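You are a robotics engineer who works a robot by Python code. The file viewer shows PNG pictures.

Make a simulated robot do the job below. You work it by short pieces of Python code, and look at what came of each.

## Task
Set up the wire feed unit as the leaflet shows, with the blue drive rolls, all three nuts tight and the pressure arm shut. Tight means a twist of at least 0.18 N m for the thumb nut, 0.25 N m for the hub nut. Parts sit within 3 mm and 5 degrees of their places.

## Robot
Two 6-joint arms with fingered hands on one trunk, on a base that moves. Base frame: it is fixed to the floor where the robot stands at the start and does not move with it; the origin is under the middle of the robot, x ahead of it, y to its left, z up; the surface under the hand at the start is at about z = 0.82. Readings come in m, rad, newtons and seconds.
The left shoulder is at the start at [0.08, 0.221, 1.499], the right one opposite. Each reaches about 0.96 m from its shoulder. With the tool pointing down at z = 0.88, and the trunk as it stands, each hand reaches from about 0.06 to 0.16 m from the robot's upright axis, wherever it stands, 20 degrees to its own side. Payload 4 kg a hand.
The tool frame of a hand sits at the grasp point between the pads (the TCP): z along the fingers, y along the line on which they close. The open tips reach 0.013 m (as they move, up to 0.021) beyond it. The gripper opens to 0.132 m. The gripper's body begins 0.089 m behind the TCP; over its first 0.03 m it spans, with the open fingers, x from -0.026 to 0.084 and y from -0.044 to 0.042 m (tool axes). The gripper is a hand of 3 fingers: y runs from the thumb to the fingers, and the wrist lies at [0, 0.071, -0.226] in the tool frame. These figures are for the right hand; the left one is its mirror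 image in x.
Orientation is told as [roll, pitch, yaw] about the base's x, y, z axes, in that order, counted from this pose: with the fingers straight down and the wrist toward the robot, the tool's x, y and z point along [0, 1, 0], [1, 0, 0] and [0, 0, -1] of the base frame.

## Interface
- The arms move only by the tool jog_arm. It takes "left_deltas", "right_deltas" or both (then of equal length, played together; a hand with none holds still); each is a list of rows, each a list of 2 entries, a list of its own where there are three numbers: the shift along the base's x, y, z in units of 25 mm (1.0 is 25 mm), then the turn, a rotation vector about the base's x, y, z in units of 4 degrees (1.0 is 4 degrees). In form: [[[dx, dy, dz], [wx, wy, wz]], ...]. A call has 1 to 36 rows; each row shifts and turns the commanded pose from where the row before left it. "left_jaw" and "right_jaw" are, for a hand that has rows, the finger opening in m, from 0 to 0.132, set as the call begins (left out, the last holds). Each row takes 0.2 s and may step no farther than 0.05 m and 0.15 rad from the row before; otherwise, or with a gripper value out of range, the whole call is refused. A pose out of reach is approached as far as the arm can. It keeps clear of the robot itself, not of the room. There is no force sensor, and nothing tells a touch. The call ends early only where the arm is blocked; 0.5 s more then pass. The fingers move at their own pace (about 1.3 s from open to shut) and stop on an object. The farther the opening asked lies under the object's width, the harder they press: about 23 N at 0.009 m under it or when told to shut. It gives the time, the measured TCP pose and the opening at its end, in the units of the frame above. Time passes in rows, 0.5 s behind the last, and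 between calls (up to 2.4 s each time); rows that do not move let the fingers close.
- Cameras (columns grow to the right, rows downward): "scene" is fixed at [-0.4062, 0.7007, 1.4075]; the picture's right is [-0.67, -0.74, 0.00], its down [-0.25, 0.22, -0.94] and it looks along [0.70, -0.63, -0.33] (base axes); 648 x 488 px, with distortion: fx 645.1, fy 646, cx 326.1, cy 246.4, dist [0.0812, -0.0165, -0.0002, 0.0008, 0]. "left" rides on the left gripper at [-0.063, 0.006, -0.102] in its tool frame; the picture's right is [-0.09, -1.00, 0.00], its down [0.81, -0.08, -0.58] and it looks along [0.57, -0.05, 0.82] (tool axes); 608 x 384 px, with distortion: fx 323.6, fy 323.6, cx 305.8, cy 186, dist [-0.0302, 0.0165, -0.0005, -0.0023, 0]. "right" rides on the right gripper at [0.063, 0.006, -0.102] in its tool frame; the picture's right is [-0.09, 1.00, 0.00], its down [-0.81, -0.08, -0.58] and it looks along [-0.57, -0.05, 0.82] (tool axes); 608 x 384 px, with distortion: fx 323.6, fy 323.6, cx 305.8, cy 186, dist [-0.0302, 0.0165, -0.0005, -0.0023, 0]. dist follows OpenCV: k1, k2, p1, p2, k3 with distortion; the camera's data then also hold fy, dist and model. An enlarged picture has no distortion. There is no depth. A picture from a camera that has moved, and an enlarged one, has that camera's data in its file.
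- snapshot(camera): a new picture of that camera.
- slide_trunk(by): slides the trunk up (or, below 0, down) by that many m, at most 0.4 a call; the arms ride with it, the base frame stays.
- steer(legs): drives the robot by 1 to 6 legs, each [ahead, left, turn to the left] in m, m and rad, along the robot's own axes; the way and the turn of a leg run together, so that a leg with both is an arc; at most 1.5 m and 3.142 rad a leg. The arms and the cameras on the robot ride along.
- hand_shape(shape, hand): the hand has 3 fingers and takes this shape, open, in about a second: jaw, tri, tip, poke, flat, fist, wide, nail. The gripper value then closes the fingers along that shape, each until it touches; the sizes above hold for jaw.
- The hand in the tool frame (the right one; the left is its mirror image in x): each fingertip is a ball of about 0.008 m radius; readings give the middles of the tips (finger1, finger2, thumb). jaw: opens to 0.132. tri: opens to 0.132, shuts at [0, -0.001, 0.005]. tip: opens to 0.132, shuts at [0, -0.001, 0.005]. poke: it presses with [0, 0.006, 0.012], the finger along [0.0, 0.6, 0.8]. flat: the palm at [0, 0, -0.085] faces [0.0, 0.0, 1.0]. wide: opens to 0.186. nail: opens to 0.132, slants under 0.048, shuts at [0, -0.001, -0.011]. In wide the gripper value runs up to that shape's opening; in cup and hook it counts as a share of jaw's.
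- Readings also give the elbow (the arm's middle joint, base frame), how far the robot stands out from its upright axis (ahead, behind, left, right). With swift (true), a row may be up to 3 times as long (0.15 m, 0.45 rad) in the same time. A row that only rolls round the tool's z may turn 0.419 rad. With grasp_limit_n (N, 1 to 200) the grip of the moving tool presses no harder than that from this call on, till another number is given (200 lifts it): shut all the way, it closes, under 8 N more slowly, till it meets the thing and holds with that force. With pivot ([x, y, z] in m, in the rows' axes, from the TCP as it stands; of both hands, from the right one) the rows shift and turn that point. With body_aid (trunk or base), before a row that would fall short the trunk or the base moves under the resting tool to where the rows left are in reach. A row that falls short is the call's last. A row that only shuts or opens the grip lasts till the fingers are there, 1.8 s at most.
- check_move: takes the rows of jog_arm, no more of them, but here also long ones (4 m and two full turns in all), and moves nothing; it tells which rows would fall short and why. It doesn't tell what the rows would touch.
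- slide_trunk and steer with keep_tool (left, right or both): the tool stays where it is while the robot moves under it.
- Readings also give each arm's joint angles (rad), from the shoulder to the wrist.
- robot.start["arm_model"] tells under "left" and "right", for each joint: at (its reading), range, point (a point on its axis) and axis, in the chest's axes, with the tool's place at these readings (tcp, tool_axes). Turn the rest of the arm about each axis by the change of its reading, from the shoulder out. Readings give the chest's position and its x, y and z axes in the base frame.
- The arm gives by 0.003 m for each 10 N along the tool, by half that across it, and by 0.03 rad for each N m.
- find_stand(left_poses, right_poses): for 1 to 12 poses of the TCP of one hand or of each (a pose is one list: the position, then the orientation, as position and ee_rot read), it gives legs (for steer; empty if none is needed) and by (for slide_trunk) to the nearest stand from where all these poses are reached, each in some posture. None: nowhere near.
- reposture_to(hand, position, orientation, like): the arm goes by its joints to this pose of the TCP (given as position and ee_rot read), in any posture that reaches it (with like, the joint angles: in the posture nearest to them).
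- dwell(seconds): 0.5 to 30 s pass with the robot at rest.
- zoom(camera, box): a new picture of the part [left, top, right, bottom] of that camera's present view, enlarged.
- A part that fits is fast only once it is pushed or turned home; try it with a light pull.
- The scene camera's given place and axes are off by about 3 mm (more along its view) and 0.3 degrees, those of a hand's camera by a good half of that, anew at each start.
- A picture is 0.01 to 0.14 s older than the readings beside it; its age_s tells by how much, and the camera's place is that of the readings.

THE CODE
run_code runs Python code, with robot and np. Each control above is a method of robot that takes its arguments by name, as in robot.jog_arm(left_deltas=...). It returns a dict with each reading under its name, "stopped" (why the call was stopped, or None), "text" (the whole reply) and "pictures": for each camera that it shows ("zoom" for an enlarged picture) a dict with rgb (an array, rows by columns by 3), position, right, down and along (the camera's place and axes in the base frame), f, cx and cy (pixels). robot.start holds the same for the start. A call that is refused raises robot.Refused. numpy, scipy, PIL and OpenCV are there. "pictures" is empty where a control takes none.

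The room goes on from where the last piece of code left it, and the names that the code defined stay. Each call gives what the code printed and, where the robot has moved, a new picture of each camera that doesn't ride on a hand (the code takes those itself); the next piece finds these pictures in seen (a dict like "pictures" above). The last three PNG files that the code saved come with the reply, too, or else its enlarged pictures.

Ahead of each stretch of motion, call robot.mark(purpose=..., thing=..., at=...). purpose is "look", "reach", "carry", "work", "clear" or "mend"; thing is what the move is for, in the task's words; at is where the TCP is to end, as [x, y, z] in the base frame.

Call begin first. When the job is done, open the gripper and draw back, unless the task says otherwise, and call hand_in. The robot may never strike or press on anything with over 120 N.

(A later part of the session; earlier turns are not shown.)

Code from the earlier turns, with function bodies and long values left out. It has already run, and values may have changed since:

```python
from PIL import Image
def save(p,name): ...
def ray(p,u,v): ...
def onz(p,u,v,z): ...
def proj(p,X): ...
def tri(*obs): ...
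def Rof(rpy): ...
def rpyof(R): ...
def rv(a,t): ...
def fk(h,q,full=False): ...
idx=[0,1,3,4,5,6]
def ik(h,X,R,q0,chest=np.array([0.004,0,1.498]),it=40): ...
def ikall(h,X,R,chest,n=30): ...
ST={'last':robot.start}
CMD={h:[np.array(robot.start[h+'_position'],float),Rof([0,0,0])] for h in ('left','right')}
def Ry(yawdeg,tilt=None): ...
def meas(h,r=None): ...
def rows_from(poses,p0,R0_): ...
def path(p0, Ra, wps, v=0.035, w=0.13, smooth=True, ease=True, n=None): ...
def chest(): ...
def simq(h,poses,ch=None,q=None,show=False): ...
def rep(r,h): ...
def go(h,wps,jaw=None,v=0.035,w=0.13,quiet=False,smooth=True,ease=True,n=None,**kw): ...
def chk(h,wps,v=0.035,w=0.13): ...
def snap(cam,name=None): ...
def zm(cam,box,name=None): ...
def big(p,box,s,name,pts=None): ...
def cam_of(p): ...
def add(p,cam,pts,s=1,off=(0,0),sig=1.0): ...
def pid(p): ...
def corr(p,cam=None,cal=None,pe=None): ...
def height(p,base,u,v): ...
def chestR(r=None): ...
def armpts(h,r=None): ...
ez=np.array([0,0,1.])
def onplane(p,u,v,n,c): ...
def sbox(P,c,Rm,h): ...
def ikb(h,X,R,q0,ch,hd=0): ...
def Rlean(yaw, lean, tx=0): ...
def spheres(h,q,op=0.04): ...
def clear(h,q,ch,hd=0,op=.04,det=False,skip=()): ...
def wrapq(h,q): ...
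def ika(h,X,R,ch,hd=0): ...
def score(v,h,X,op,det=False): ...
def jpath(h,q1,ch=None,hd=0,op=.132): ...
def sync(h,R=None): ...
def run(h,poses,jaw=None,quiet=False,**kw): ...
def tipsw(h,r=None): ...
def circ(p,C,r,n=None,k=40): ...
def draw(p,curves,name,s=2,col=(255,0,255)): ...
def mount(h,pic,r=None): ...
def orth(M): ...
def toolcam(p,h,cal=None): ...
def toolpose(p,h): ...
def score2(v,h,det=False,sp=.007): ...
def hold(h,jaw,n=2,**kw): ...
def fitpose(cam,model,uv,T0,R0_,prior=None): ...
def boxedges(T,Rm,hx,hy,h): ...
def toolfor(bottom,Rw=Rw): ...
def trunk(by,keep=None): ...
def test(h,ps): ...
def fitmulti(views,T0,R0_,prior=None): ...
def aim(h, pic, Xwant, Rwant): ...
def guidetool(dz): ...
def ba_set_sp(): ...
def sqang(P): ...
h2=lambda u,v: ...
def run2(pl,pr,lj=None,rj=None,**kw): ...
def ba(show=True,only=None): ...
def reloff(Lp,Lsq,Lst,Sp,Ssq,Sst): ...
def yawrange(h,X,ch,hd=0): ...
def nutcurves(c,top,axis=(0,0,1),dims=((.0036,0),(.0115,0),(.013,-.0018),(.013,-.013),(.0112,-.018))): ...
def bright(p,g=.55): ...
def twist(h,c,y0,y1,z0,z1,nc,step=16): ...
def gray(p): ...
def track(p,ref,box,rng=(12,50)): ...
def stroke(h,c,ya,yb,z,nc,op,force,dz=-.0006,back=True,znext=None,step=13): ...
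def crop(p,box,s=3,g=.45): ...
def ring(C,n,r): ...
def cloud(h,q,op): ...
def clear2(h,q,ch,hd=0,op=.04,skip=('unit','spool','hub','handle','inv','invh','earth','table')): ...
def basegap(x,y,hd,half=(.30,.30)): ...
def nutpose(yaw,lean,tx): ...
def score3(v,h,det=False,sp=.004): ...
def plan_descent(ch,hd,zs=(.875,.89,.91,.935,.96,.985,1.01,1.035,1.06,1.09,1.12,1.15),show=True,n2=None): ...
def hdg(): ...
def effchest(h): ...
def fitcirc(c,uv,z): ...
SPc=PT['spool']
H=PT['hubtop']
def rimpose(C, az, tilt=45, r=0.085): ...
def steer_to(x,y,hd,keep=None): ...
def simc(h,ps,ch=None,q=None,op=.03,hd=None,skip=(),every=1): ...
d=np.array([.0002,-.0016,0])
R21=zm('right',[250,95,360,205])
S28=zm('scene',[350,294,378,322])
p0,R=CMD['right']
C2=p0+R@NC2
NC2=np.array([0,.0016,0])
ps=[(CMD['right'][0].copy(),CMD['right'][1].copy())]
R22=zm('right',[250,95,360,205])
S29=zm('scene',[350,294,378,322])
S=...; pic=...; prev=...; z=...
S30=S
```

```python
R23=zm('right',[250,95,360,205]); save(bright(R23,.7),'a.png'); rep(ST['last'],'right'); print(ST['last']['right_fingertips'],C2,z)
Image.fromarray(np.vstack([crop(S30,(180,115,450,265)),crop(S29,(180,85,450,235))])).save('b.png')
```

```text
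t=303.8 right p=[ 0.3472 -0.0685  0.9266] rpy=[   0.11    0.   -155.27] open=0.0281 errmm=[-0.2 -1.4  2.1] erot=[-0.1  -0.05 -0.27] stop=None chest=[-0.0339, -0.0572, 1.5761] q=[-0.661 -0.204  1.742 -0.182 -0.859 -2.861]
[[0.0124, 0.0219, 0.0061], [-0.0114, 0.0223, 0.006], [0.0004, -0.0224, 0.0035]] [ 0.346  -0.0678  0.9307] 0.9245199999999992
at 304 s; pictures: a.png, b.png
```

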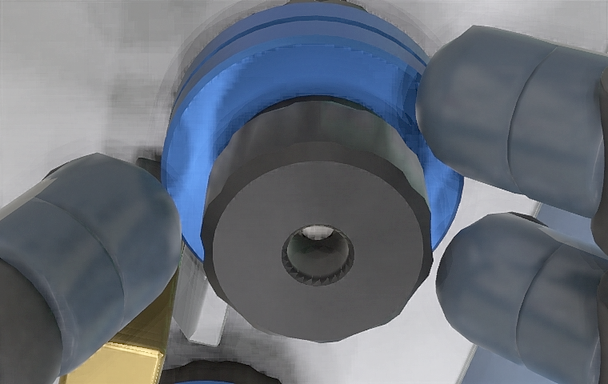

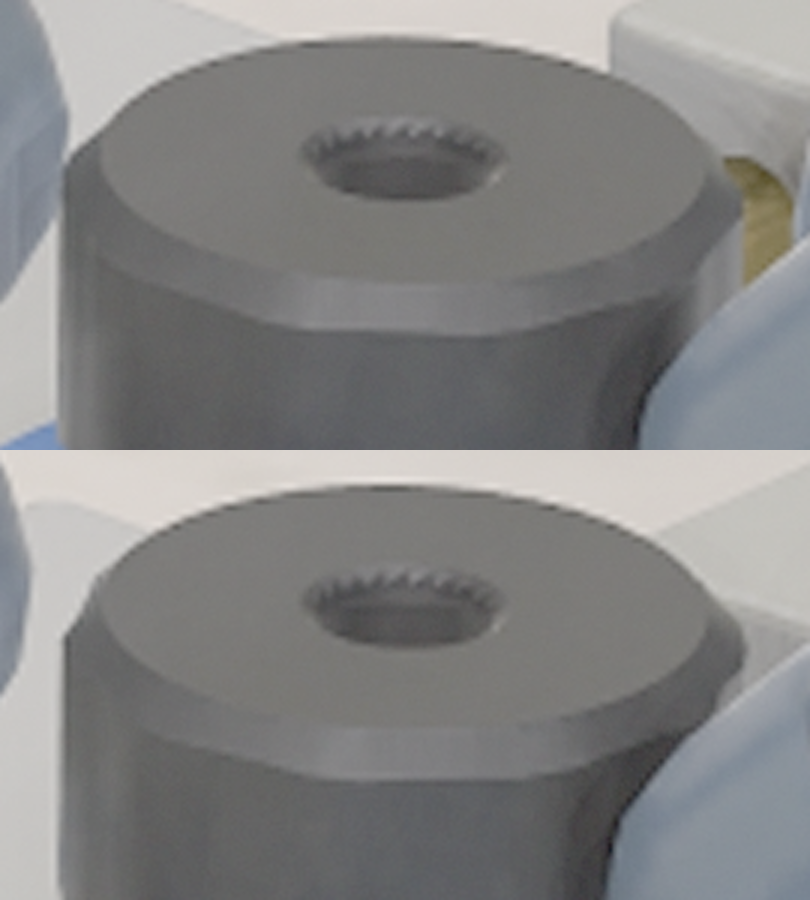

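```python
z=.921; R=Ry(200); C2b=C2+[.0003,.0006,0]
run('right',[(np.r_[C2b[:2],z+.001]-R@NC2,R),(np.r_[C2b[:2],z]-R@NC2,R)])
hold('right',0.0,n=2,grasp_limit_n=200); print(ST['last']['right_fingertips'])
Ra=zm('right',[250,95,360,205])
run('right',twist('right',C2b,200,170,z,z-.0005,NC2,step=5)); print(ST['last']['right_fingertips'])
Rb=zm('right',[250,95,360,205]); S31=zm('scene',[350,294,378,322]); print(track(S31,S29,(268,115,360,162)))
Image.fromarray(np.vstack([bright(Ra,.5)['rgb'],bright(Rb,.5)['rgb']])).save('a.png')
Image.fromarray(np.vstack([crop(S30,(180,115,450,265)),crop(S31,(180,115,450,265))])).save('b.png')
```

```text
t=304.6 right p=[ 0.3488 -0.0672  0.9246] rpy=[   0.06   -0.06 -160.03] open=0.029 errmm=[ 1.  -0.5  3.6] erot=[-0.07  0.03 -0.03] stop=None chest=[-0.0338, -0.0571, 1.5761] q=[-0.681 -0.197  1.728 -0.262 -0.874 -2.728]
t=305.9 right p=[ 0.3468 -0.0684  0.9232] rpy=[   0.11   -0.52 -160.08] open=0.0208 errmm=[-1.  -1.7  2.2] erot=[-0.28  0.45 -0.08] stop=None chest=[-0.034, -0.0575, 1.576] q=[-0.677 -0.194  1.724 -0.258 -0.88  -2.731]
[[0.0123, 0.0197, 0.0049], [-0.0122, 0.0201, 0.0063], [0.0001, -0.016, 0.0035]]
t=307.7 right p=[ 0.3475 -0.0738  0.9233] rpy=[  0.29  -0.4  170.57] open=0.0192 errmm=[-0.3 -6.3  2.8] erot=[-0.21  0.44  0.57] stop=None chest=[-0.0341, -0.0597, 1.5776] q=[-0.763 -0.147  1.679 -0.592 -1.141 -2.089]
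[[0.0122, 0.0095, 0.0024], [-0.0122, 0.0226, 0.0057], [0.0001, -0.0134, 0.0018]]
(np.int64(0), 30.8, 0.96)
at 308 s; pictures: scene, a.png, b.png
```

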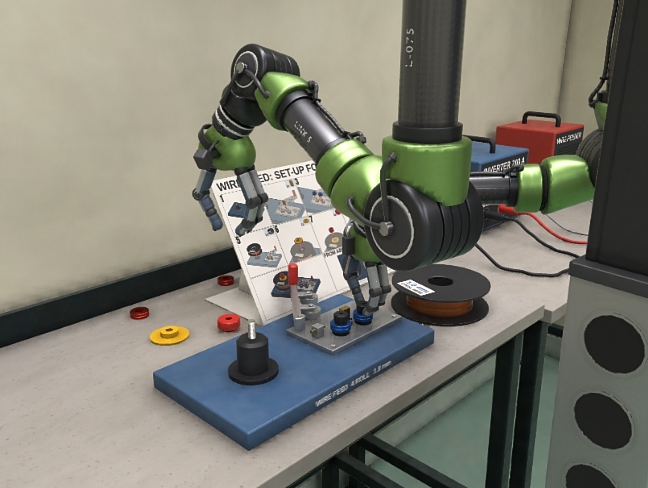

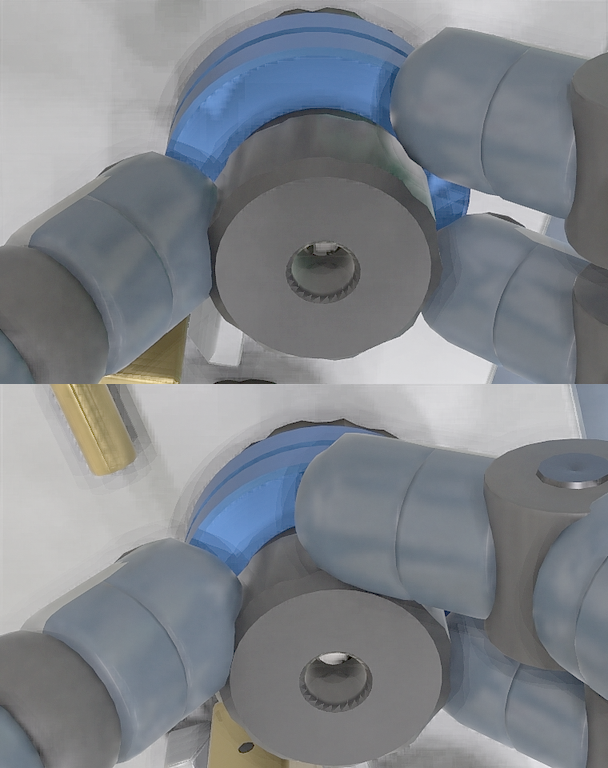

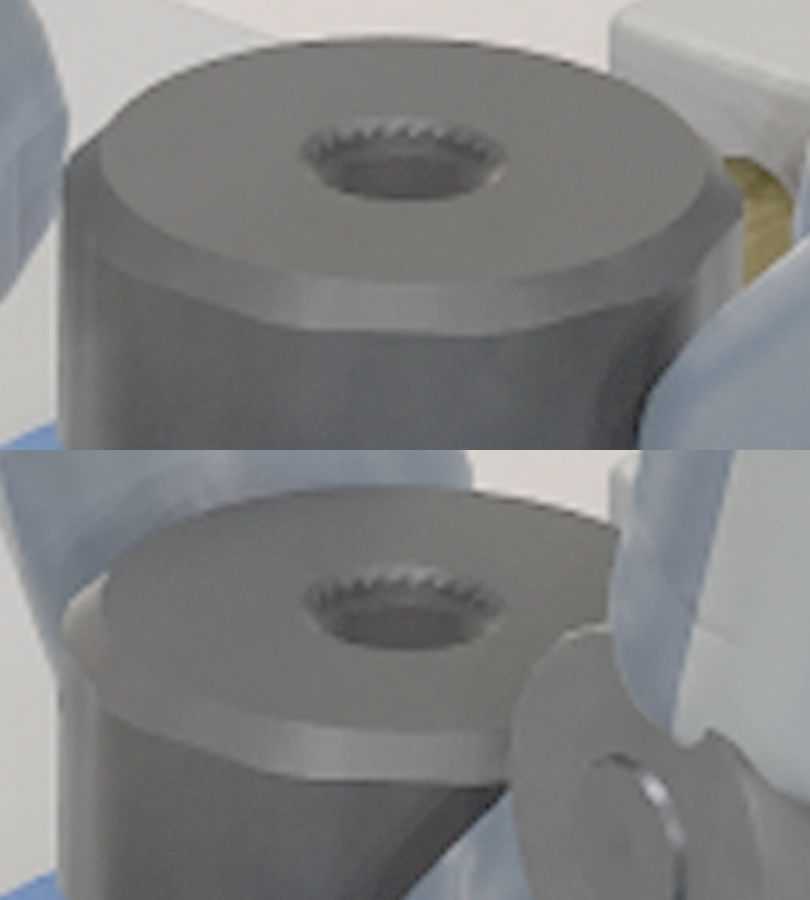

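```python
robot.mark(purpose='clear',thing='second thumb nut',at=[.346,-.068,.97])
hold('right',.033,n=2)
sync('left',CMD['left'][1])
TILT=55; RM=.078
def rim(C,az,back=0,up=0):
    R=Rlean(az+180,0,-TILT); u=np.array([np.cos(np.radians(az)),np.sin(np.radians(az)),0])
    return C+u*RM-R@[0,0,.0047+back]+[0,0,up],R
Cp=np.r_[SPc[:2],.9022]; Ch=np.r_[H[:2],.9385]
def testlong(pl,pr):
    t=robot.check_move(left_deltas=rows_from(pl,*CMD['left']),right_deltas=rows_from(pr,*CMD['right']))['text']; print('\n'.join(l for l in t.split('\n') if 'fingertips' not in l))
p0,R=CMD['right']
for a0,a1 in ((38,142),(48,152),(30,134)):
    seq=[(Cp,a0,.06,.02),(Cp,a0,0,0),(Cp+[0,0,.10],a0,0,0),(Cp*.75+Ch*.25+[.02,0,.115],a0+26,0,0),((Cp+Ch)/2+[.02,0,.115],a0+52,0,0),(Cp*.25+Ch*.75+[.02,0,.11],a0+78,0,0),(Ch+[0,0,.10],a1,0,0),(Ch,a1,0,0),(Ch,a1,.05,.01)]
    pl=[(CMD['left'][0],CMD['left'][1]),(np.array([.45,0.,1.08]),Rlean(210,0,-20)),(np.array([.46,-.1,1.04]),Rlean(214,0,-40))]+[rim(C,a,b,u) for C,a,b,u in seq]
    pr=[(p0+[0,0,.05],R),(np.array([.36,-.2,1.0]),Rlean(125,0,-20)),(np.array([.32,-.33,.99]),Rlean(80,0,-42))]+[rim(C,a+180,b,u) for C,a,b,u in seq]
    print(a0); testlong(pl,pr)
    if a0==38: simc('left',pl,op=.045,skip=('spool','unit'));simc('right',pr,op=.045,skip=('spool','unit'))
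```

```text
t=309.3 right p=[ 0.3472 -0.0672  0.9225] rpy=[  0.11   0.11 169.94] open=0.0333 errmm=[-0.6  0.3  2. ] erot=[-0.13 -0.09 -0.06] stop=None chest=[-0.0333, -0.0561, 1.5764] q=[-0.775 -0.143  1.674 -0.606 -1.143 -2.061]
38
left hand would fall short: row 4, 5, 6, 10, 11, 12 (row 4: the arm is stretched; short by 0.017 m and 0.035 rad; another posture of the arm reaches the last pose; with body_aid the robot looks for a place from which the rows are in reach)
right hand would fall short: row 6, 7, 11 (row 6: the arm would meet the robot's body; short by 0.049 m and 0.0 rad; another posture of the arm reaches the last pose; with body_aid the robot looks for a place from which the rows are in reach)
[0.412 0.168 1.111] [-0.07 -0.14  2.23 -0.32 -1.46 -2.71] m 0.29 e 0.0 [(0.1126, 'hub', 'tip'), (0.2244, 'handle', 'tip')]
[0.45 0.   1.08] [-0.35  0.2   1.78 -0.27 -1.75 -2.33] m 0.26 e 0.0 [(0.0847, 'handle', 'tip'), (0.1196, 'leaf', 'knuckle')]
[ 0.46 -0.1   1.04] [-0.4   0.42  1.29  0.   -1.71 -2.13] m 0.3 e 0.0 [(0.0437, 'handle', 'f2'), (0.0836, 'leaf', 'knuckle')]
[ 0.456 -0.218  0.959] [-0.5   0.71  0.49  0.24 -1.31 -2.04] m 0.45 e 0.0164 [(0.0564, 'leaf', 'palm'), (0.0642, 'handle', 'cam')]
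[ 0.418 -0.248  0.905] [-0.58  0.64  0.49  0.24 -1.22 -1.97] m 0.45 e 0.0353 [(0.0714, 'table', 'f1'), (0.0798, 'leaf', 'palm')]
[ 0.418 -0.248  1.005] [-0.57  0.64  0.73  0.25 -1.46 -1.93] m 0.55 e 0.0 [(0.0951, 'leaf', 'palm'), (0.1208, 'handle', 'cam')]
[ 0.408 -0.106  1.029] [-0.3   0.17  1.52  0.26 -1.72 -1.67] m 0.29 e 0.0 [(0.0565, 'handle', 'knuckle'), (0.1374, 'leaf', 'palm')]
[0.37  0.022 1.038] [ 0.02 -0.16  1.91  0.27 -1.75 -1.53] m 0.26 e 0.0 [(0.0516, 'hub', 'knuckle'), (0.133, 'handle', 'tip')]
[0.333 0.133 1.042] [ 0.44 -0.38  2.1   0.26 -1.72 -1.5 ] m 0.29 e 0.0 [(0.0195, 'hub', 'f2'), (0.1831, 'table', 'f1')]
[0.283 0.229 1.041] [ 0.93 -0.51  2.18  0.26 -1.68 -1.54] m 0.33 e 0.0 [(0.0623, 'hub', 'tip'), (0.1822, 'table', 'f1')]
[0.283 0.229 0.941] [ 0.93 -0.47  1.87  0.26 -1.41 -1.62] m 0.6 e 0.0 [(0.0248, 'hub', 'tip'), (0.0822, 'table', 'f1')]
[0.251 0.254 0.98 ] [ 1.13 -0.48  1.99  0.25 -1.57 -1.79] m 0.44 e 0.0 [(0.0657, 'hub', 'tip'), (0.1209, 'table', 'f1')]
[ 0.348 -0.067  0.971] [-0.77 -0.15  1.82 -0.57 -1.26 -2.15] m 0.74 e 0.0 [(0.0969, 'handle', 'knuckle'), (0.1465, 'table', 'tip')]
[ 0.36 -0.2   1.  ] [-0.23 -0.12  1.91 -0.32 -1.65 -2.02] m 0.36 e 0.0 [(0.1659, 'table', 'tip'), (0.1877, 'handle', 'tip')]
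[ 0.32 -0.33  0.99] [ 0.5  -0.21  1.9   0.03 -1.71 -1.91] m 0.3 e 0.0 [(0.1469, 'table', 'tip'), (0.2436, 'leaf', 'tip')]
[ 0.25  -0.379  0.959] [ 1.09 -0.43  1.9   0.25 -1.52 -1.79] m 0.48 e 0.0 [(0.102, 'table', 'f1'), (0.2897, 'leaf', 'tip')]
[ 0.289 -0.349  0.905] [ 0.86 -0.4   1.72  0.27 -1.32 -1.6 ] m 0.69 e 0.0 [(0.0459, 'table', 'f1'), (0.2317, 'leaf', 'tip')]
[ 0.289 -0.349  1.005] [ 0.85 -0.46  2.05  0.26 -1.58 -1.53] m 0.42 e 0.0 [(0.1459, 'table', 'f1'), (0.2761, 'leaf', 'tip')]
[ 0.336 -0.253  1.029] [ 0.41 -0.34  2.04  0.26 -1.69 -1.51] m 0.32 e 0.0 [(0.17, 'table', 'f1'), (0.2445, 'leaf', 'tip')]
[ 0.37  -0.142  1.038] [ 0.01 -0.13  1.89  0.27 -1.76 -1.55] m 0.25 e 0.0 [(0.1527, 'handle', 'tip'), (0.179, 'table', 'f1')]
[ 0.405 -0.014  1.042] [-0.32  0.18  1.54  0.26 -1.76 -1.68] m 0.25 e 0.0 [(0.0712, 'handle', 'knuckle'), (0.1498, 'leaf', 'knuckle')]
[0.412 0.128 1.041] [-0.6   0.59  0.92  0.25 -1.6  -1.9 ] m 0.41 e 0.0 [(0.0493, 'hub', 'tip'), (0.1024, 'handle', 'f1')]
[0.412 0.128 0.941] [-0.6   0.82  0.19  0.27 -1.12 -2.03] m 0.16 e 0.0232 [(0.0115, 'hub', 'tip'), (0.0481, 'handle', 'palm')]
[0.444 0.103 0.98 ] [-0.53  0.9   0.15  0.26 -1.16 -2.08] m 0.12 e 0.0008 [(0.0433, 'handle', 'palm'), (0.0487, 'leaf', 'palm')]
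48
left hand would fall short: row 5, 9, 10, 11, 12 (row 5: the arm is stretched; short by 0.013 m and 0.0 rad; another posture of the arm reaches the last pose; with body_aid the robot looks for a place from which the rows are in reach)
right hand would fall short: row 11, 12 (row 11: the arm is stretched; short by 0.066 m and 0.0 rad; the last pose is in reach with the trunk moved by -0.2 m; with body_aid the robot looks for a place from which the rows are in reach)
30
left hand would fall short: row 4, 5, 6 (row 4: the arm is stretched; short by 0.043 m and 0.087 rad; another posture of the arm reaches the last pose; with body_aid the robot looks for a place from which the rows are in reach)
right hand would fall short: row 4, 5, 6, 7, 8 (row 4: the arm would meet the robot's body; short by 0.034 m and 0.332 rad; another posture of the arm reaches the last pose; with body_aid the robot looks for a place from which the rows are in reach)
at 309 s; pictures: scene
```

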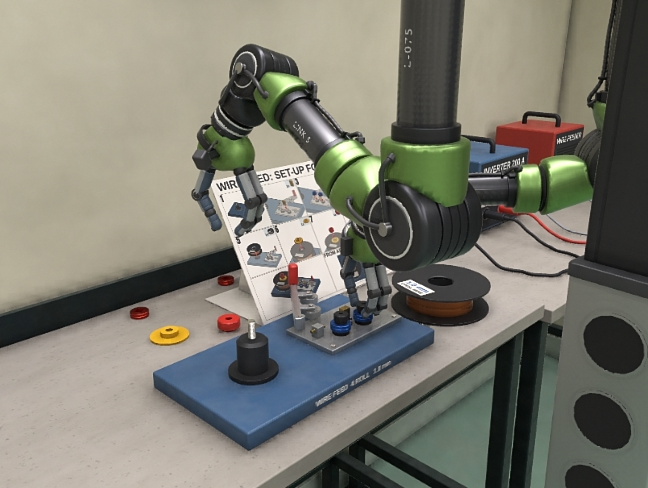

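```python
def evalstand(bx,by,cz,a0,det=False):
    worst=9; lift=.1
    for C,a,b,dzc in [(Cp,a0,.05,0),(Cp,a0,0,0)]+[(Cp*(1-t)+Ch*t*0+np.r_[Ch[:2],Cp[2]]*t+[.02*np.sin(np.pi*t),0,.135],a0+104*t,0,lift) for t in(0,.25,.5,.75,1)]+[(Ch,a0+104,0,0),(Ch,a0+104,.04,0)]:
        for h,aa in(('left',a),('right',a+180)):
            q,o=ika(h,*rim(C,aa,b),np.array([bx,by,cz+dzc]),-.016); q=(q+np.pi)%(2*np.pi)-np.pi
            m=min((q[3]-.5)*.2-o*5,(q[1]+.39) if q[0]>0 else 1,(1.98-abs(q[5]))*.5); worst=min(worst,m)
            if det: print(h,round(aa),q[idx].round(2),round(m,3))
    return worst
res=[]
for bx in(-.033,-.06,-.08,-.1,-.12):
    b=max((evalstand(bx,by,cz,a0),bx,by,cz,a0) for by in(-.056,-.075) for cz in(1.42,1.45,1.47,1.486) for a0 in(30,34,38,42)); print(np.round(b,3)); res.append(b)
evalstand(*max(res)[1:],det=True)
```

```text
[-0.098 -0.033 -0.056  1.42  38.   ]
[-0.044 -0.06  -0.056  1.42  38.   ]
[-0.001 -0.08  -0.056  1.42  38.   ]
[-0.002 -0.1   -0.075  1.42  38.   ]
[-0.099 -0.12  -0.075  1.42  38.   ]
left 38 [-0.47  0.83  0.63  0.24 -1.57 -2.01] 0.025
right 218 [ 0.87 -0.37  2.23  0.27 -1.85 -1.47] 0.022
left 38 [-0.53  0.78  0.64  0.25 -1.52 -1.96] 0.028
right 218 [ 0.7  -0.37  2.15  0.26 -1.73 -1.33] 0.022
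left 38 [-0.53  0.74  0.81  0.25 -1.65 -1.93] 0.062
right 218 [ 0.7  -0.35  2.24  0.27 -1.83 -1.3 ] 0.038
left 64 [-0.27  0.3   1.54  0.28 -1.87 -1.66] 0.054
right 244 [ 0.35 -0.21  2.13  0.28 -1.89 -1.39] 0.047
left 90 [ 0.02 -0.    1.92  0.28 -1.91 -1.48] 0.034
right 270 [ 0.01  0.02  1.9   0.28 -1.91 -1.5 ] 0.034
left 116 [ 0.37 -0.24  2.15  0.28 -1.88 -1.38] 0.05
right 296 [-0.29  0.31  1.53  0.28 -1.87 -1.67] 0.054
left 142 [ 0.75 -0.39  2.27  0.27 -1.83 -1.32] -0.001
right 322 [-0.55  0.73  0.83  0.25 -1.66 -1.93] 0.065
left 142 [ 0.75 -0.39  2.27  0.27 -1.83 -1.32] -0.0
right 322 [-0.55  0.73  0.83  0.25 -1.66 -1.93] 0.066
left 142 [ 0.89 -0.38  2.34  0.28 -1.93 -1.44] 0.007
right 322 [-0.5   0.78  0.81  0.25 -1.7  -1.97] 0.062
at 309 s; pictures: none, as the robot has not moved
```

```python
A0=38; off=np.array([.05,0,.155])
LP=rim(Cp,A0,.055,.005); RP=rim(Cp,A0+180,.055,.005)
p0,R=CMD['right']
pl=path(*CMD['left'],[([.45,.02,1.12],Rlean(210,0,-25)),(LP[0]+off,LP[1])],v=.03,w=.12)
pr=path(p0,R,[(p0+[0,0,.05],R),([.39,-.2,1.04],Rlean(120,0,-27)),([.35,-.34,1.09],Rlean(70,0,-48)),(RP[0]+off,RP[1])],v=.04,w=.14)
n=max(len(pl),len(pr)); pl=path(*CMD['left'],[([.45,.02,1.12],Rlean(210,0,-25)),(LP[0]+off,LP[1])],v=.03,w=.12,n=n)
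print(n); testlong(pl,pr); ql=simc('left',pl,op=.045,every=5); qr=simc('right',pr,op=.045,every=3,skip=('unit',))
for h,q in(('left',ql),('right',qr)):
    for o in([.05,0,0],[.05,0,.08],off): print(h,clear(h,q,effchest(h)-o,hdg(),op=.045,det=True,skip=('spool',))[:3])
```

```text
20
every row is in reach
[0.415 0.157 1.111] [-0.09 -0.11  2.21 -0.32 -1.51 -2.68] m 0.32 e 0.0 [(0.1143, 'hub', 'tip'), (0.1873, 'unit', 'tip')]
[0.441 0.055 1.118] [-0.24  0.16  1.94 -0.25 -1.83 -2.48] m 0.18 e 0.0 [(0.1451, 'handle', 'tip'), (0.1514, 'leaf', 'knuckle')]
[ 0.465 -0.047  1.113] [-0.34  0.37  1.6  -0.09 -1.9  -2.25] m 0.11 e 0.0 [(0.105, 'handle', 'tip'), (0.1159, 'leaf', 'knuckle')]
[ 0.488 -0.15   1.103] [-0.42  0.59  1.15  0.1  -1.8  -2.06] m 0.21 e 0.0 [(0.0902, 'leaf', 'palm'), (0.1217, 'handle', 'knuckle')]
[ 0.503 -0.221  1.096] [-0.46  0.83  0.64  0.24 -1.59 -2.01] m 0.42 e 0.0 [(0.0641, 'leaf', 'palm'), (0.1322, 'prop', 'f2')]
[ 0.348 -0.067  0.942] [-0.77 -0.15  1.74 -0.58 -1.19 -2.11] m 0.81 e 0.0 [(0.0926, 'handle', 'knuckle'), (0.1185, 'table', 'tip')]
[ 0.362 -0.113  0.994] [-0.55 -0.13  1.89 -0.43 -1.44 -2.13] m 0.57 e 0.0 [(0.1235, 'spool', 'tip'), (0.1254, 'handle', 'f2')]
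[ 0.38  -0.169  1.024] [-0.28 -0.06  1.91 -0.28 -1.67 -2.08] m 0.34 e 0.0 [(0.1026, 'spool', 'tip'), (0.1616, 'handle', 'tip')]
[ 0.382 -0.229  1.05 ] [-0.   -0.05  1.96 -0.14 -1.84 -1.97] m 0.17 e 0.0 [(0.1172, 'spool', 'tip'), (0.2018, 'handle', 'tip')]
[ 0.364 -0.291  1.072] [ 0.31 -0.11  2.05  0.02 -1.92 -1.85] m 0.09 e 0.0 [(0.1358, 'spool', 'tip'), (0.2298, 'table', 'tip')]
[ 0.343 -0.346  1.091] [ 0.61 -0.16  2.12  0.17 -1.98 -1.7 ] m 0.03 e 0.0 [(0.1517, 'spool', 'tip'), (0.2402, 'table', 'f1')]
[ 0.308 -0.373  1.096] [ 0.84 -0.33  2.24  0.26 -1.9  -1.5 ] m 0.11 e 0.0 [(0.1534, 'spool', 'f2'), (0.2378, 'table', 'f1')]
[ 0.303 -0.377  1.096] [ 0.88 -0.36  2.25  0.27 -1.88 -1.48] m 0.12 e 0.0 [(0.1537, 'spool', 'f2'), (0.2374, 'table', 'f1')]
left [(0.1076, 'leaf', 'palm'), (0.1549, 'handle', 'knuckle'), (0.1589, 'unit', 'f2')]
left [(0.0684, 'leaf', 'palm'), (0.0852, 'unit', 'knuckle'), (0.1023, 'handle', 'cam')]
left [(0.0317, 'leaf', 'palm'), (0.0366, 'unit', 'knuckle'), (0.0549, 'handle', 'cam')]
right [(0.238, 'table', 'f1'), (0.2726, 'unit', 'tip'), (0.3534, 'leaf', 'tip')]
right [(0.1582, 'table', 'f1'), (0.23, 'unit', 'tip'), (0.3142, 'leaf', 'tip')]
right [(0.0838, 'table', 'f1'), (0.2006, 'unit', 'tip'), (0.2793, 'leaf', 'tip')]
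at 309 s; pictures: scene
```

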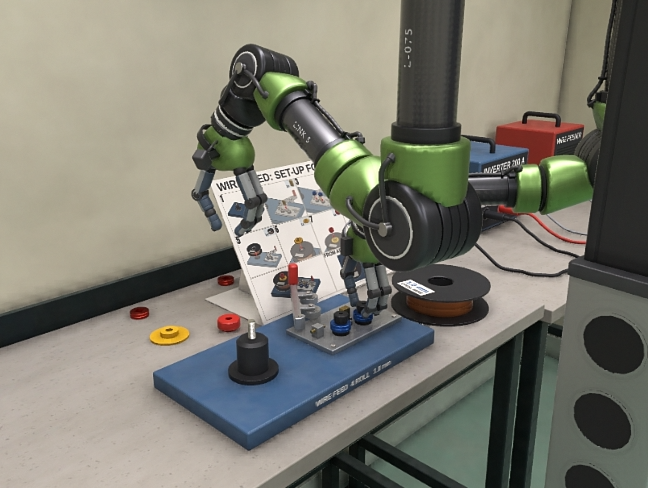

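```python
robot.mark(purpose='reach',thing='wire spool',at=rim(Cp,A0+180)[0].tolist())
run2(pl,pr,lj=.046,rj=.046)
S32=zm('scene',[320,295,380,340],'c.png')
x0,y0,h0=ST['last']['robot x, y, heading']
steer_to(x0-.05,y0-.004,h0)
trunk(-.155); rep(ST['last'],'left'); rep(ST['last'],'right')
print(LP[0],RP[0])
L25=snap('left','a.png'); R25=snap('right','b.png')
```

```text
t=314.6 left p=[ 0.5031 -0.2221  1.0956] rpy=[   0.    -54.89 -141.86] open=0.0458 errmm=[-0.1 -1.4 -0.8] erot=[ 0.07 -0.09  0.14] stop=None chest=[-0.0327, -0.0572, 1.5773] q=[-0.464  0.812  0.689  0.236 -1.607 -1.998]
t=314.6 right p=[ 0.303  -0.3778  1.0995] rpy=[ -0.23 -55.12  38.27] open=0.0452 errmm=[-0.2 -0.9  3.1] erot=[-0.03 -0.17  0.09] stop=None chest=[-0.0327, -0.0572, 1.5773] q=[ 0.89  -0.367  2.265  0.278 -1.883 -1.484]
[-0.0499 -0.0048] 0.0 [-0.0852, -0.0598, -0.018] None [-0.0791, -0.0616, 1.577]
trunk [-0.0819, -0.0628, 1.4208] None
t=318.8 left p=[ 0.4549 -0.227   0.943 ] rpy=[  -0.06  -54.77 -141.81] open=0.0458 errmm=[-0.9 -1.5  3.5] erot=[ 0.09 -0.22 -0.14] stop=None chest=[-0.0819, -0.0628, 1.4208] q=[-0.463  0.813  0.691  0.236 -1.609 -1.997]
t=318.8 right p=[ 0.255  -0.3823  0.9451] rpy=[  0.   -55.06  37.87] open=0.0452 errmm=[-0.8 -0.8  1.7] erot=[-0.01 -0.15 -0.2 ] stop=None chest=[-0.0819, -0.0628, 1.4208] q=[ 0.885 -0.367  2.269  0.276 -1.887 -1.477]
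[ 0.4532 -0.2207  0.9414] [ 0.2532 -0.3769  0.9414]
at 319 s; pictures: scene, c.png, a.png, b.png
```

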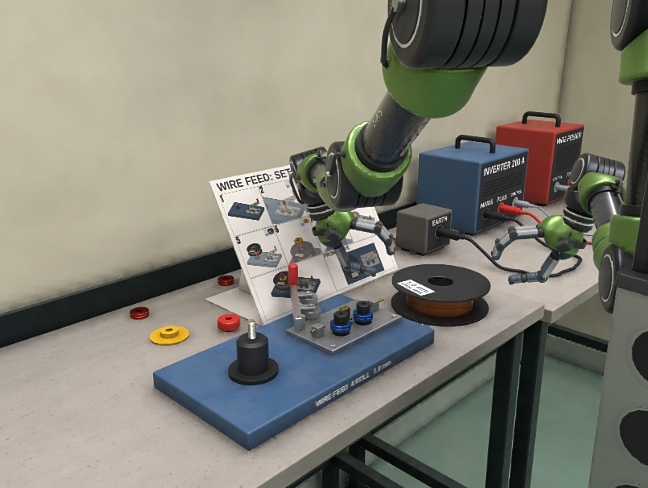

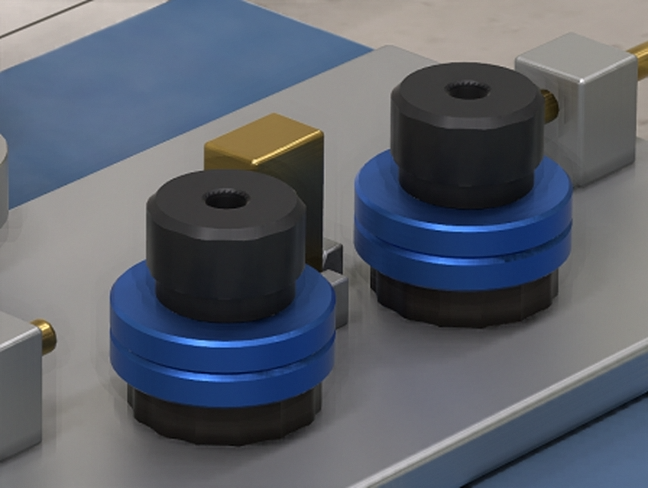

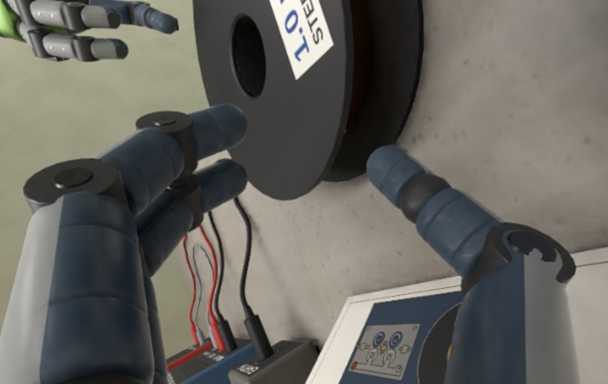

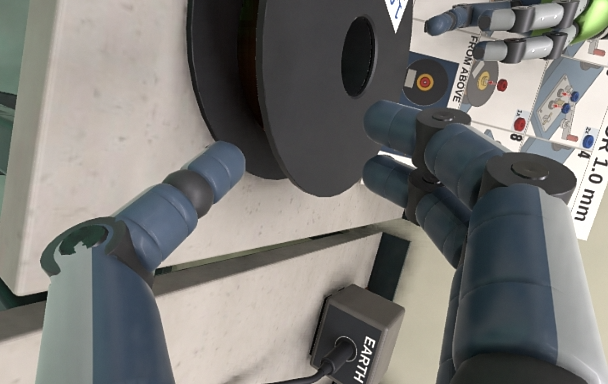

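```python
def spoolcurves(c,top,ax=ez): return [circ(c,top-ax*dz,r,ax,k=80) for dz,r in((0,.1),(.0045,.1),(0,.027),(.0505,.1))]
def safe(cs): return [c[(np.abs(c)<1500).all(1)] for c in cs]
top=np.r_[SPc[:2],.9045]
draw(bright(L25,.7),safe(spoolcurves(corr(L25,'left'),top)),'a.png'); draw(bright(R25,.7),safe(spoolcurves(corr(R25,'right'),top)),'b.png')
```

```text
at 319 s; pictures: a.png, b.png
```

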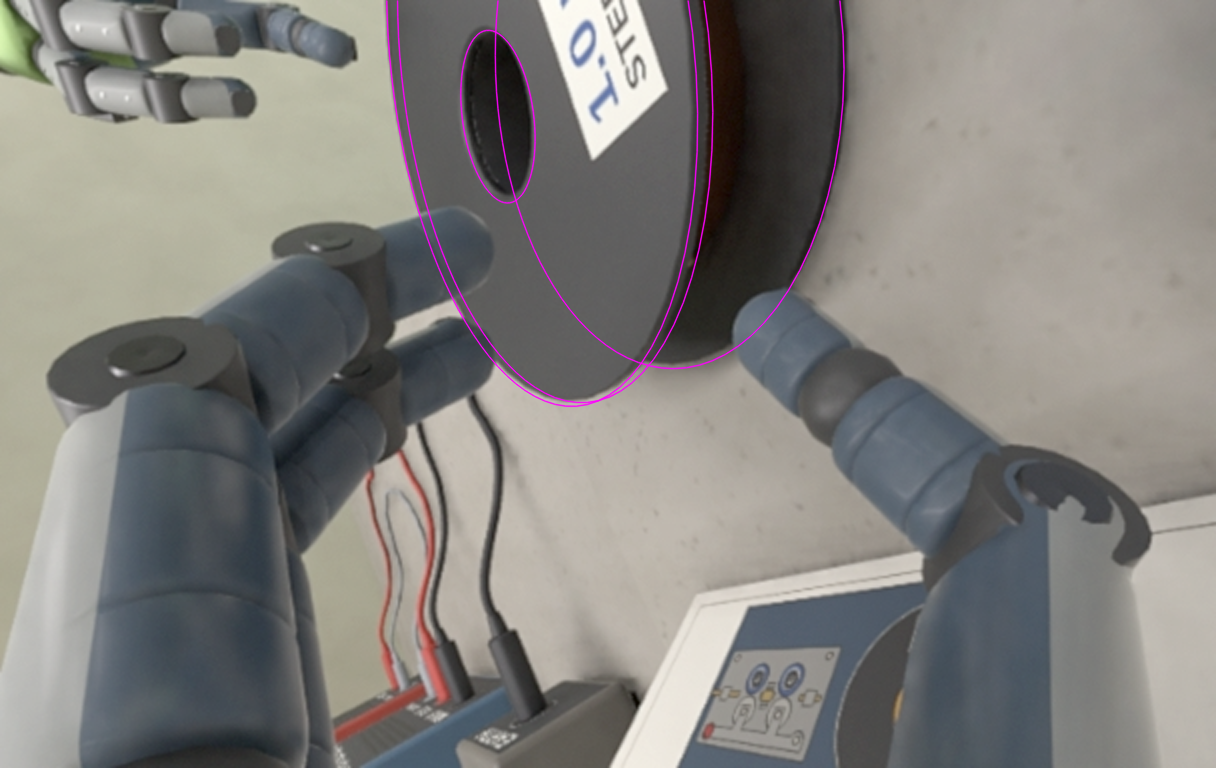

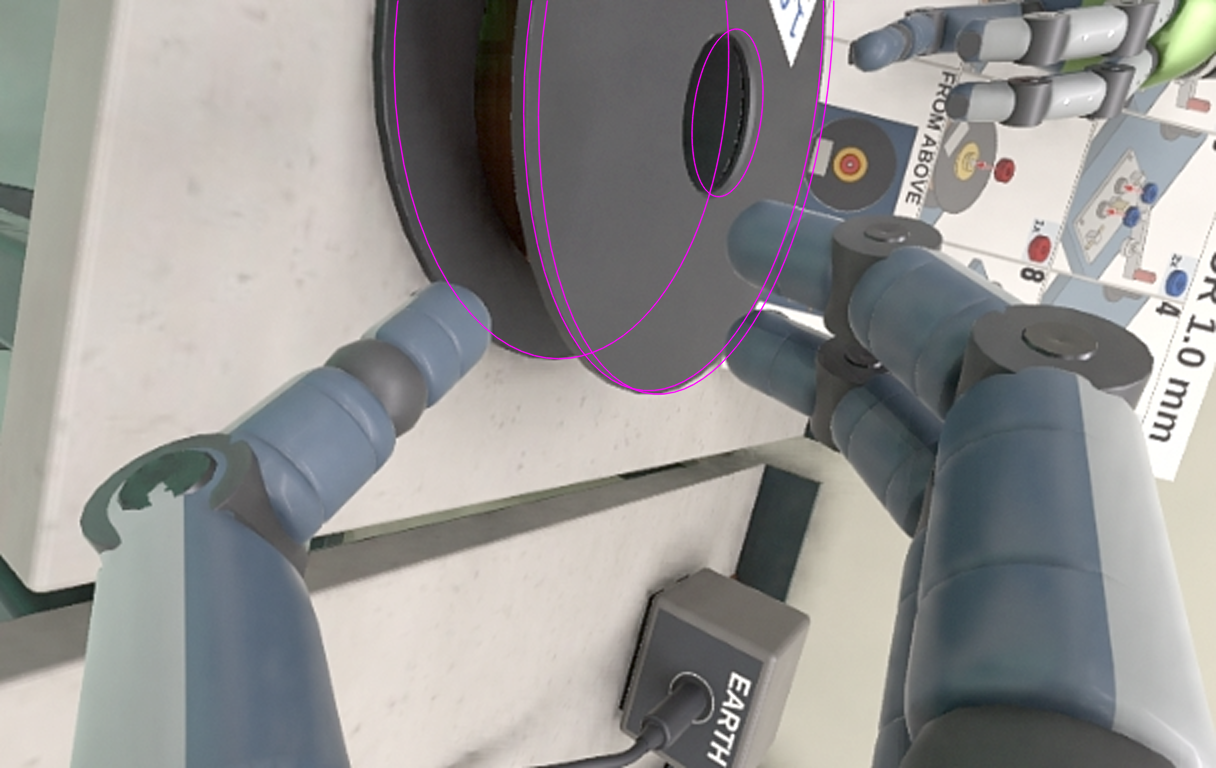

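```python
ol=toolpose(L25,'left')[0]-CMD['left'][0]; orr=toolpose(R25,'right')[0]-CMD['right'][0]; print(ol,orr)
Cp=np.r_[SPc[:2],.902]
OL=np.array([0,-.001,.003]); OR=np.array([0,0,.003])
LG=rim(Cp,A0); RG_=rim(Cp,A0+180); l1=rim(Cp,A0,.03); r1=rim(Cp,A0+180,.03)
pl=path(*CMD['left'],[(l1[0]-OL,l1[1]),(LG[0]-OL,LG[1])],v=.016,n=5); pr=path(*CMD['right'],[(r1[0]-OR,r1[1]),(RG_[0]-OR,RG_[1])],v=.016,n=5)
run2(pl,pr)
L26=snap('left'); R26=snap('right')
draw(bright(L26,.7),safe(spoolcurves(corr(L26,'left'),top)),'a.png'); draw(bright(R26,.7),safe(spoolcurves(corr(R26,'right'),top)),'b.png')
S33=zm('scene',[360,225,540,345],'c.png'); print(toolpose(L26,'left')[0],LG[0],toolpose(R26,'right')[0],RG_[0])
```

```text
[-0.0019  0.0004  0.0037] [-0.0019  0.0001  0.0008]
t=320.2 left p=[ 0.4152 -0.2469  0.9028] rpy=[   0.    -55.   -141.81] open=0.0458 errmm=[-2.5  0.5  1.1] erot=[-0.    0.    0.19] stop=None chest=[-0.0824, -0.0627, 1.4209] q=[-0.522  0.733  0.724  0.243 -1.552 -1.951]
t=320.2 right p=[ 0.2857 -0.3484  0.9021] rpy=[  0.   -54.83  38.04] open=0.0452 errmm=[-3.   0.8  0.4] erot=[-0.1   0.13  0.04] stop=None chest=[-0.0824, -0.0627, 1.4209] q=[ 0.691 -0.387  2.157  0.258 -1.709 -1.328]
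[ 0.4162 -0.2466  0.9048] [ 0.4177 -0.2484  0.9047] [ 0.286  -0.3492  0.9019] [ 0.2887 -0.3492  0.9047]
at 320 s; pictures: scene, a.png, b.png, c.png
```

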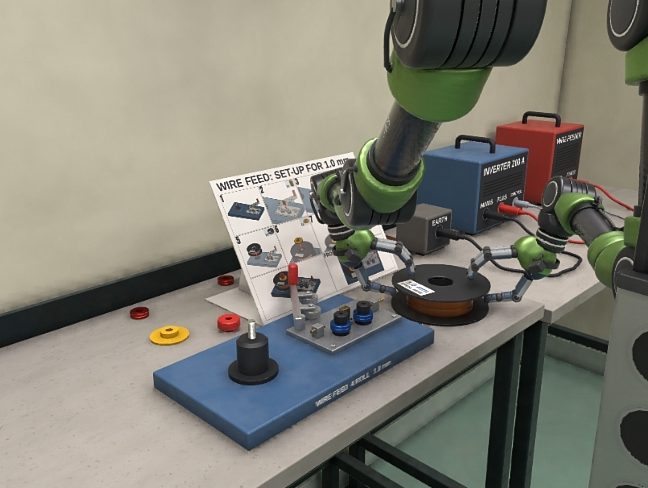

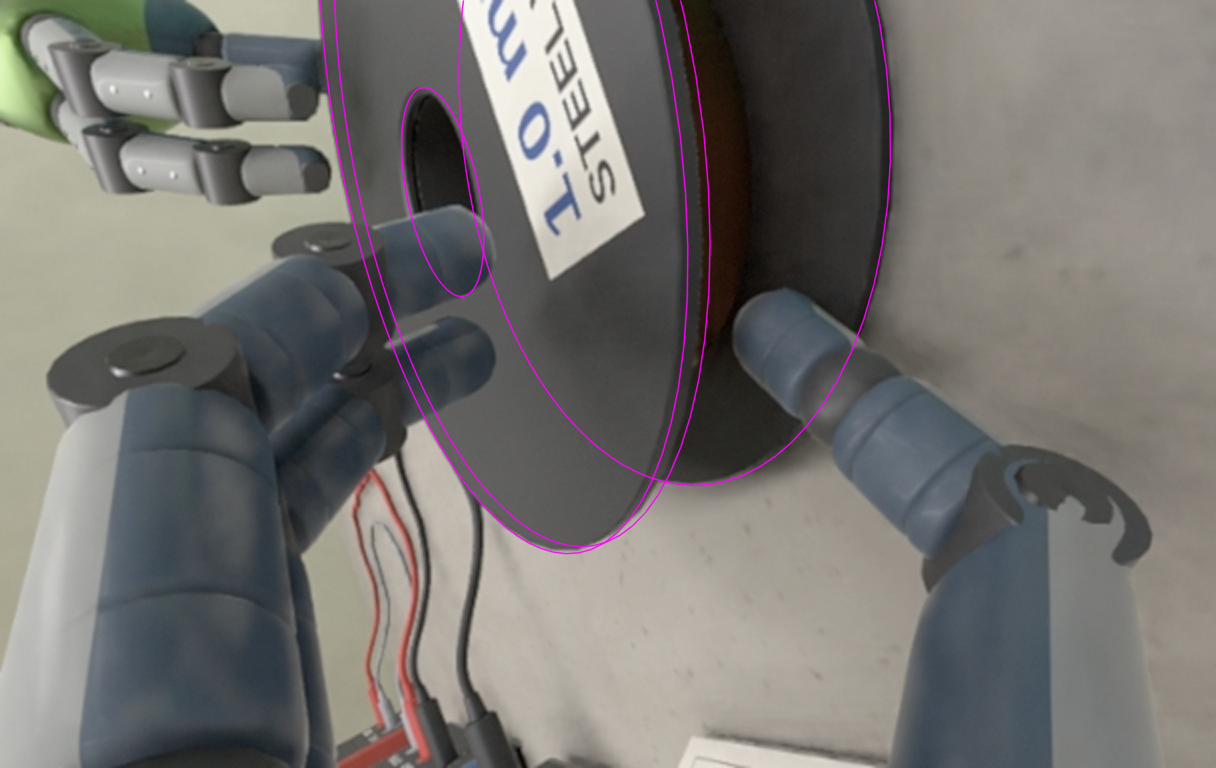

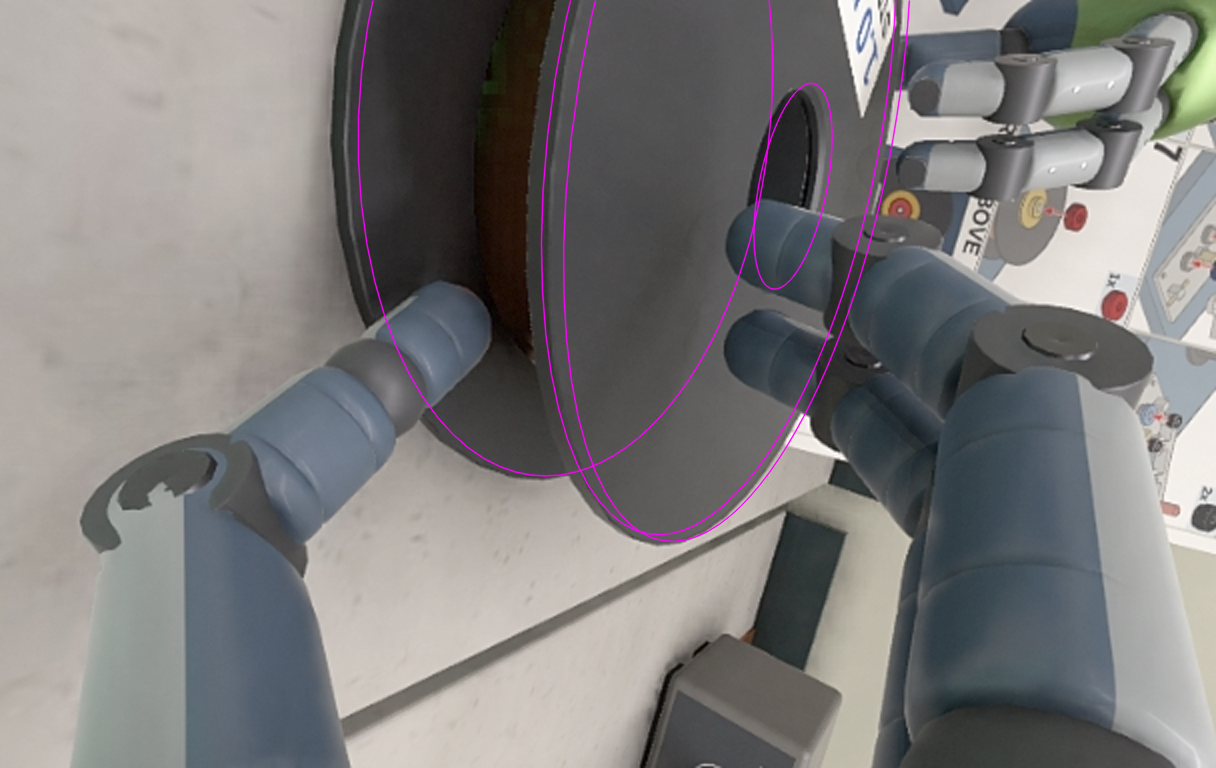

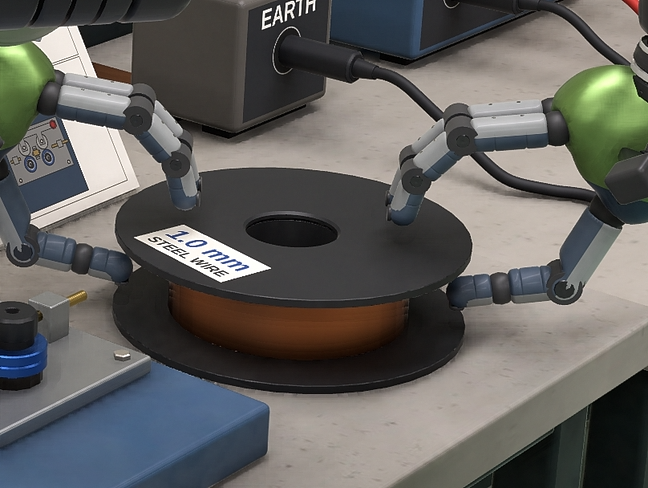

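```python
same=lambda h,n=2:[(CMD[h][0].copy(),CMD[h][1].copy()) for _ in range(n)]
run2(same('left'),same('right'),lj=0.0,rj=0.0,grasp_limit_n=200); print(ST['last']['left_fingertips'],ST['last']['right_fingertips'])
S34=zm('scene',[360,225,540,345],'a.png')
robot.mark(purpose='carry',thing='wire spool',at=rim(Ch,A0+284)[0].tolist())
up_=lambda h,zs:[(CMD[h][0]+[0,0,z],CMD[h][1]) for z in zs]
run2(up_('left',(.004,.011,.018,.022)),up_('right',(.004,.011,.018,.022))); print(ST['last']['left_fingertips'],ST['last']['right_fingertips'])
S35=zm('scene',[360,215,540,335],'b.png'); R27=snap('right','c.png')
```

```text
t=322.6 left p=[ 0.4139 -0.247   0.9047] rpy=[  -0.06  -55.75 -141.81] open=0.0075 errmm=[-3.8  0.4  3. ] erot=[-0.44  0.61  0.15] stop=None chest=[-0.0819, -0.0621, 1.4223] q=[-0.52   0.737  0.712  0.255 -1.548 -1.957]
t=322.6 right p=[ 0.2865 -0.3488  0.9021] rpy=[  0.06 -55.75  38.1 ] open=0.0066 errmm=[-2.2  0.4  0.4] erot=[ 0.49 -0.57  0.15] stop=None chest=[-0.0819, -0.0621, 1.4223] q=[ 0.696 -0.389  2.152  0.272 -1.702 -1.333]
[[-0.012, 0.0121, 0.0052], [0.0125, 0.012, 0.0042], [0.0004, -0.0097, 0.0024]] [[0.0123, 0.0141, 0.0051], [-0.0111, 0.0139, 0.0045], [0.0, -0.0079, 0.0024]]
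t=324.0 left p=[ 0.415  -0.2486  0.9237] rpy=[  -0.4   -55.69 -141.41] open=0.0078 errmm=[-2.7 -1.2  0. ] erot=[-0.25  0.68  0.26] stop=None chest=[-0.0794, -0.0634, 1.4221] q=[-0.52   0.712  0.82   0.255 -1.63  -1.934]
t=324.0 right p=[ 0.2888 -0.3471  0.9231] rpy=[  0.23 -55.58  37.7 ] open=0.0064 errmm=[ 0.1  2.1 -0.6] erot=[ 0.46 -0.38 -0.11] stop=None chest=[-0.0794, -0.0634, 1.4221] q=[ 0.696 -0.384  2.213  0.276 -1.765 -1.312]
[[-0.012, 0.0091, 0.0043], [0.0122, 0.0086, 0.0035], [-0.0004, -0.0134, 0.0043]] [[0.0119, 0.01, 0.0043], [-0.0122, 0.0107, 0.004], [-0.0003, -0.0107, 0.0035]]
at 324 s; pictures: scene, a.png, b.png, c.png
```

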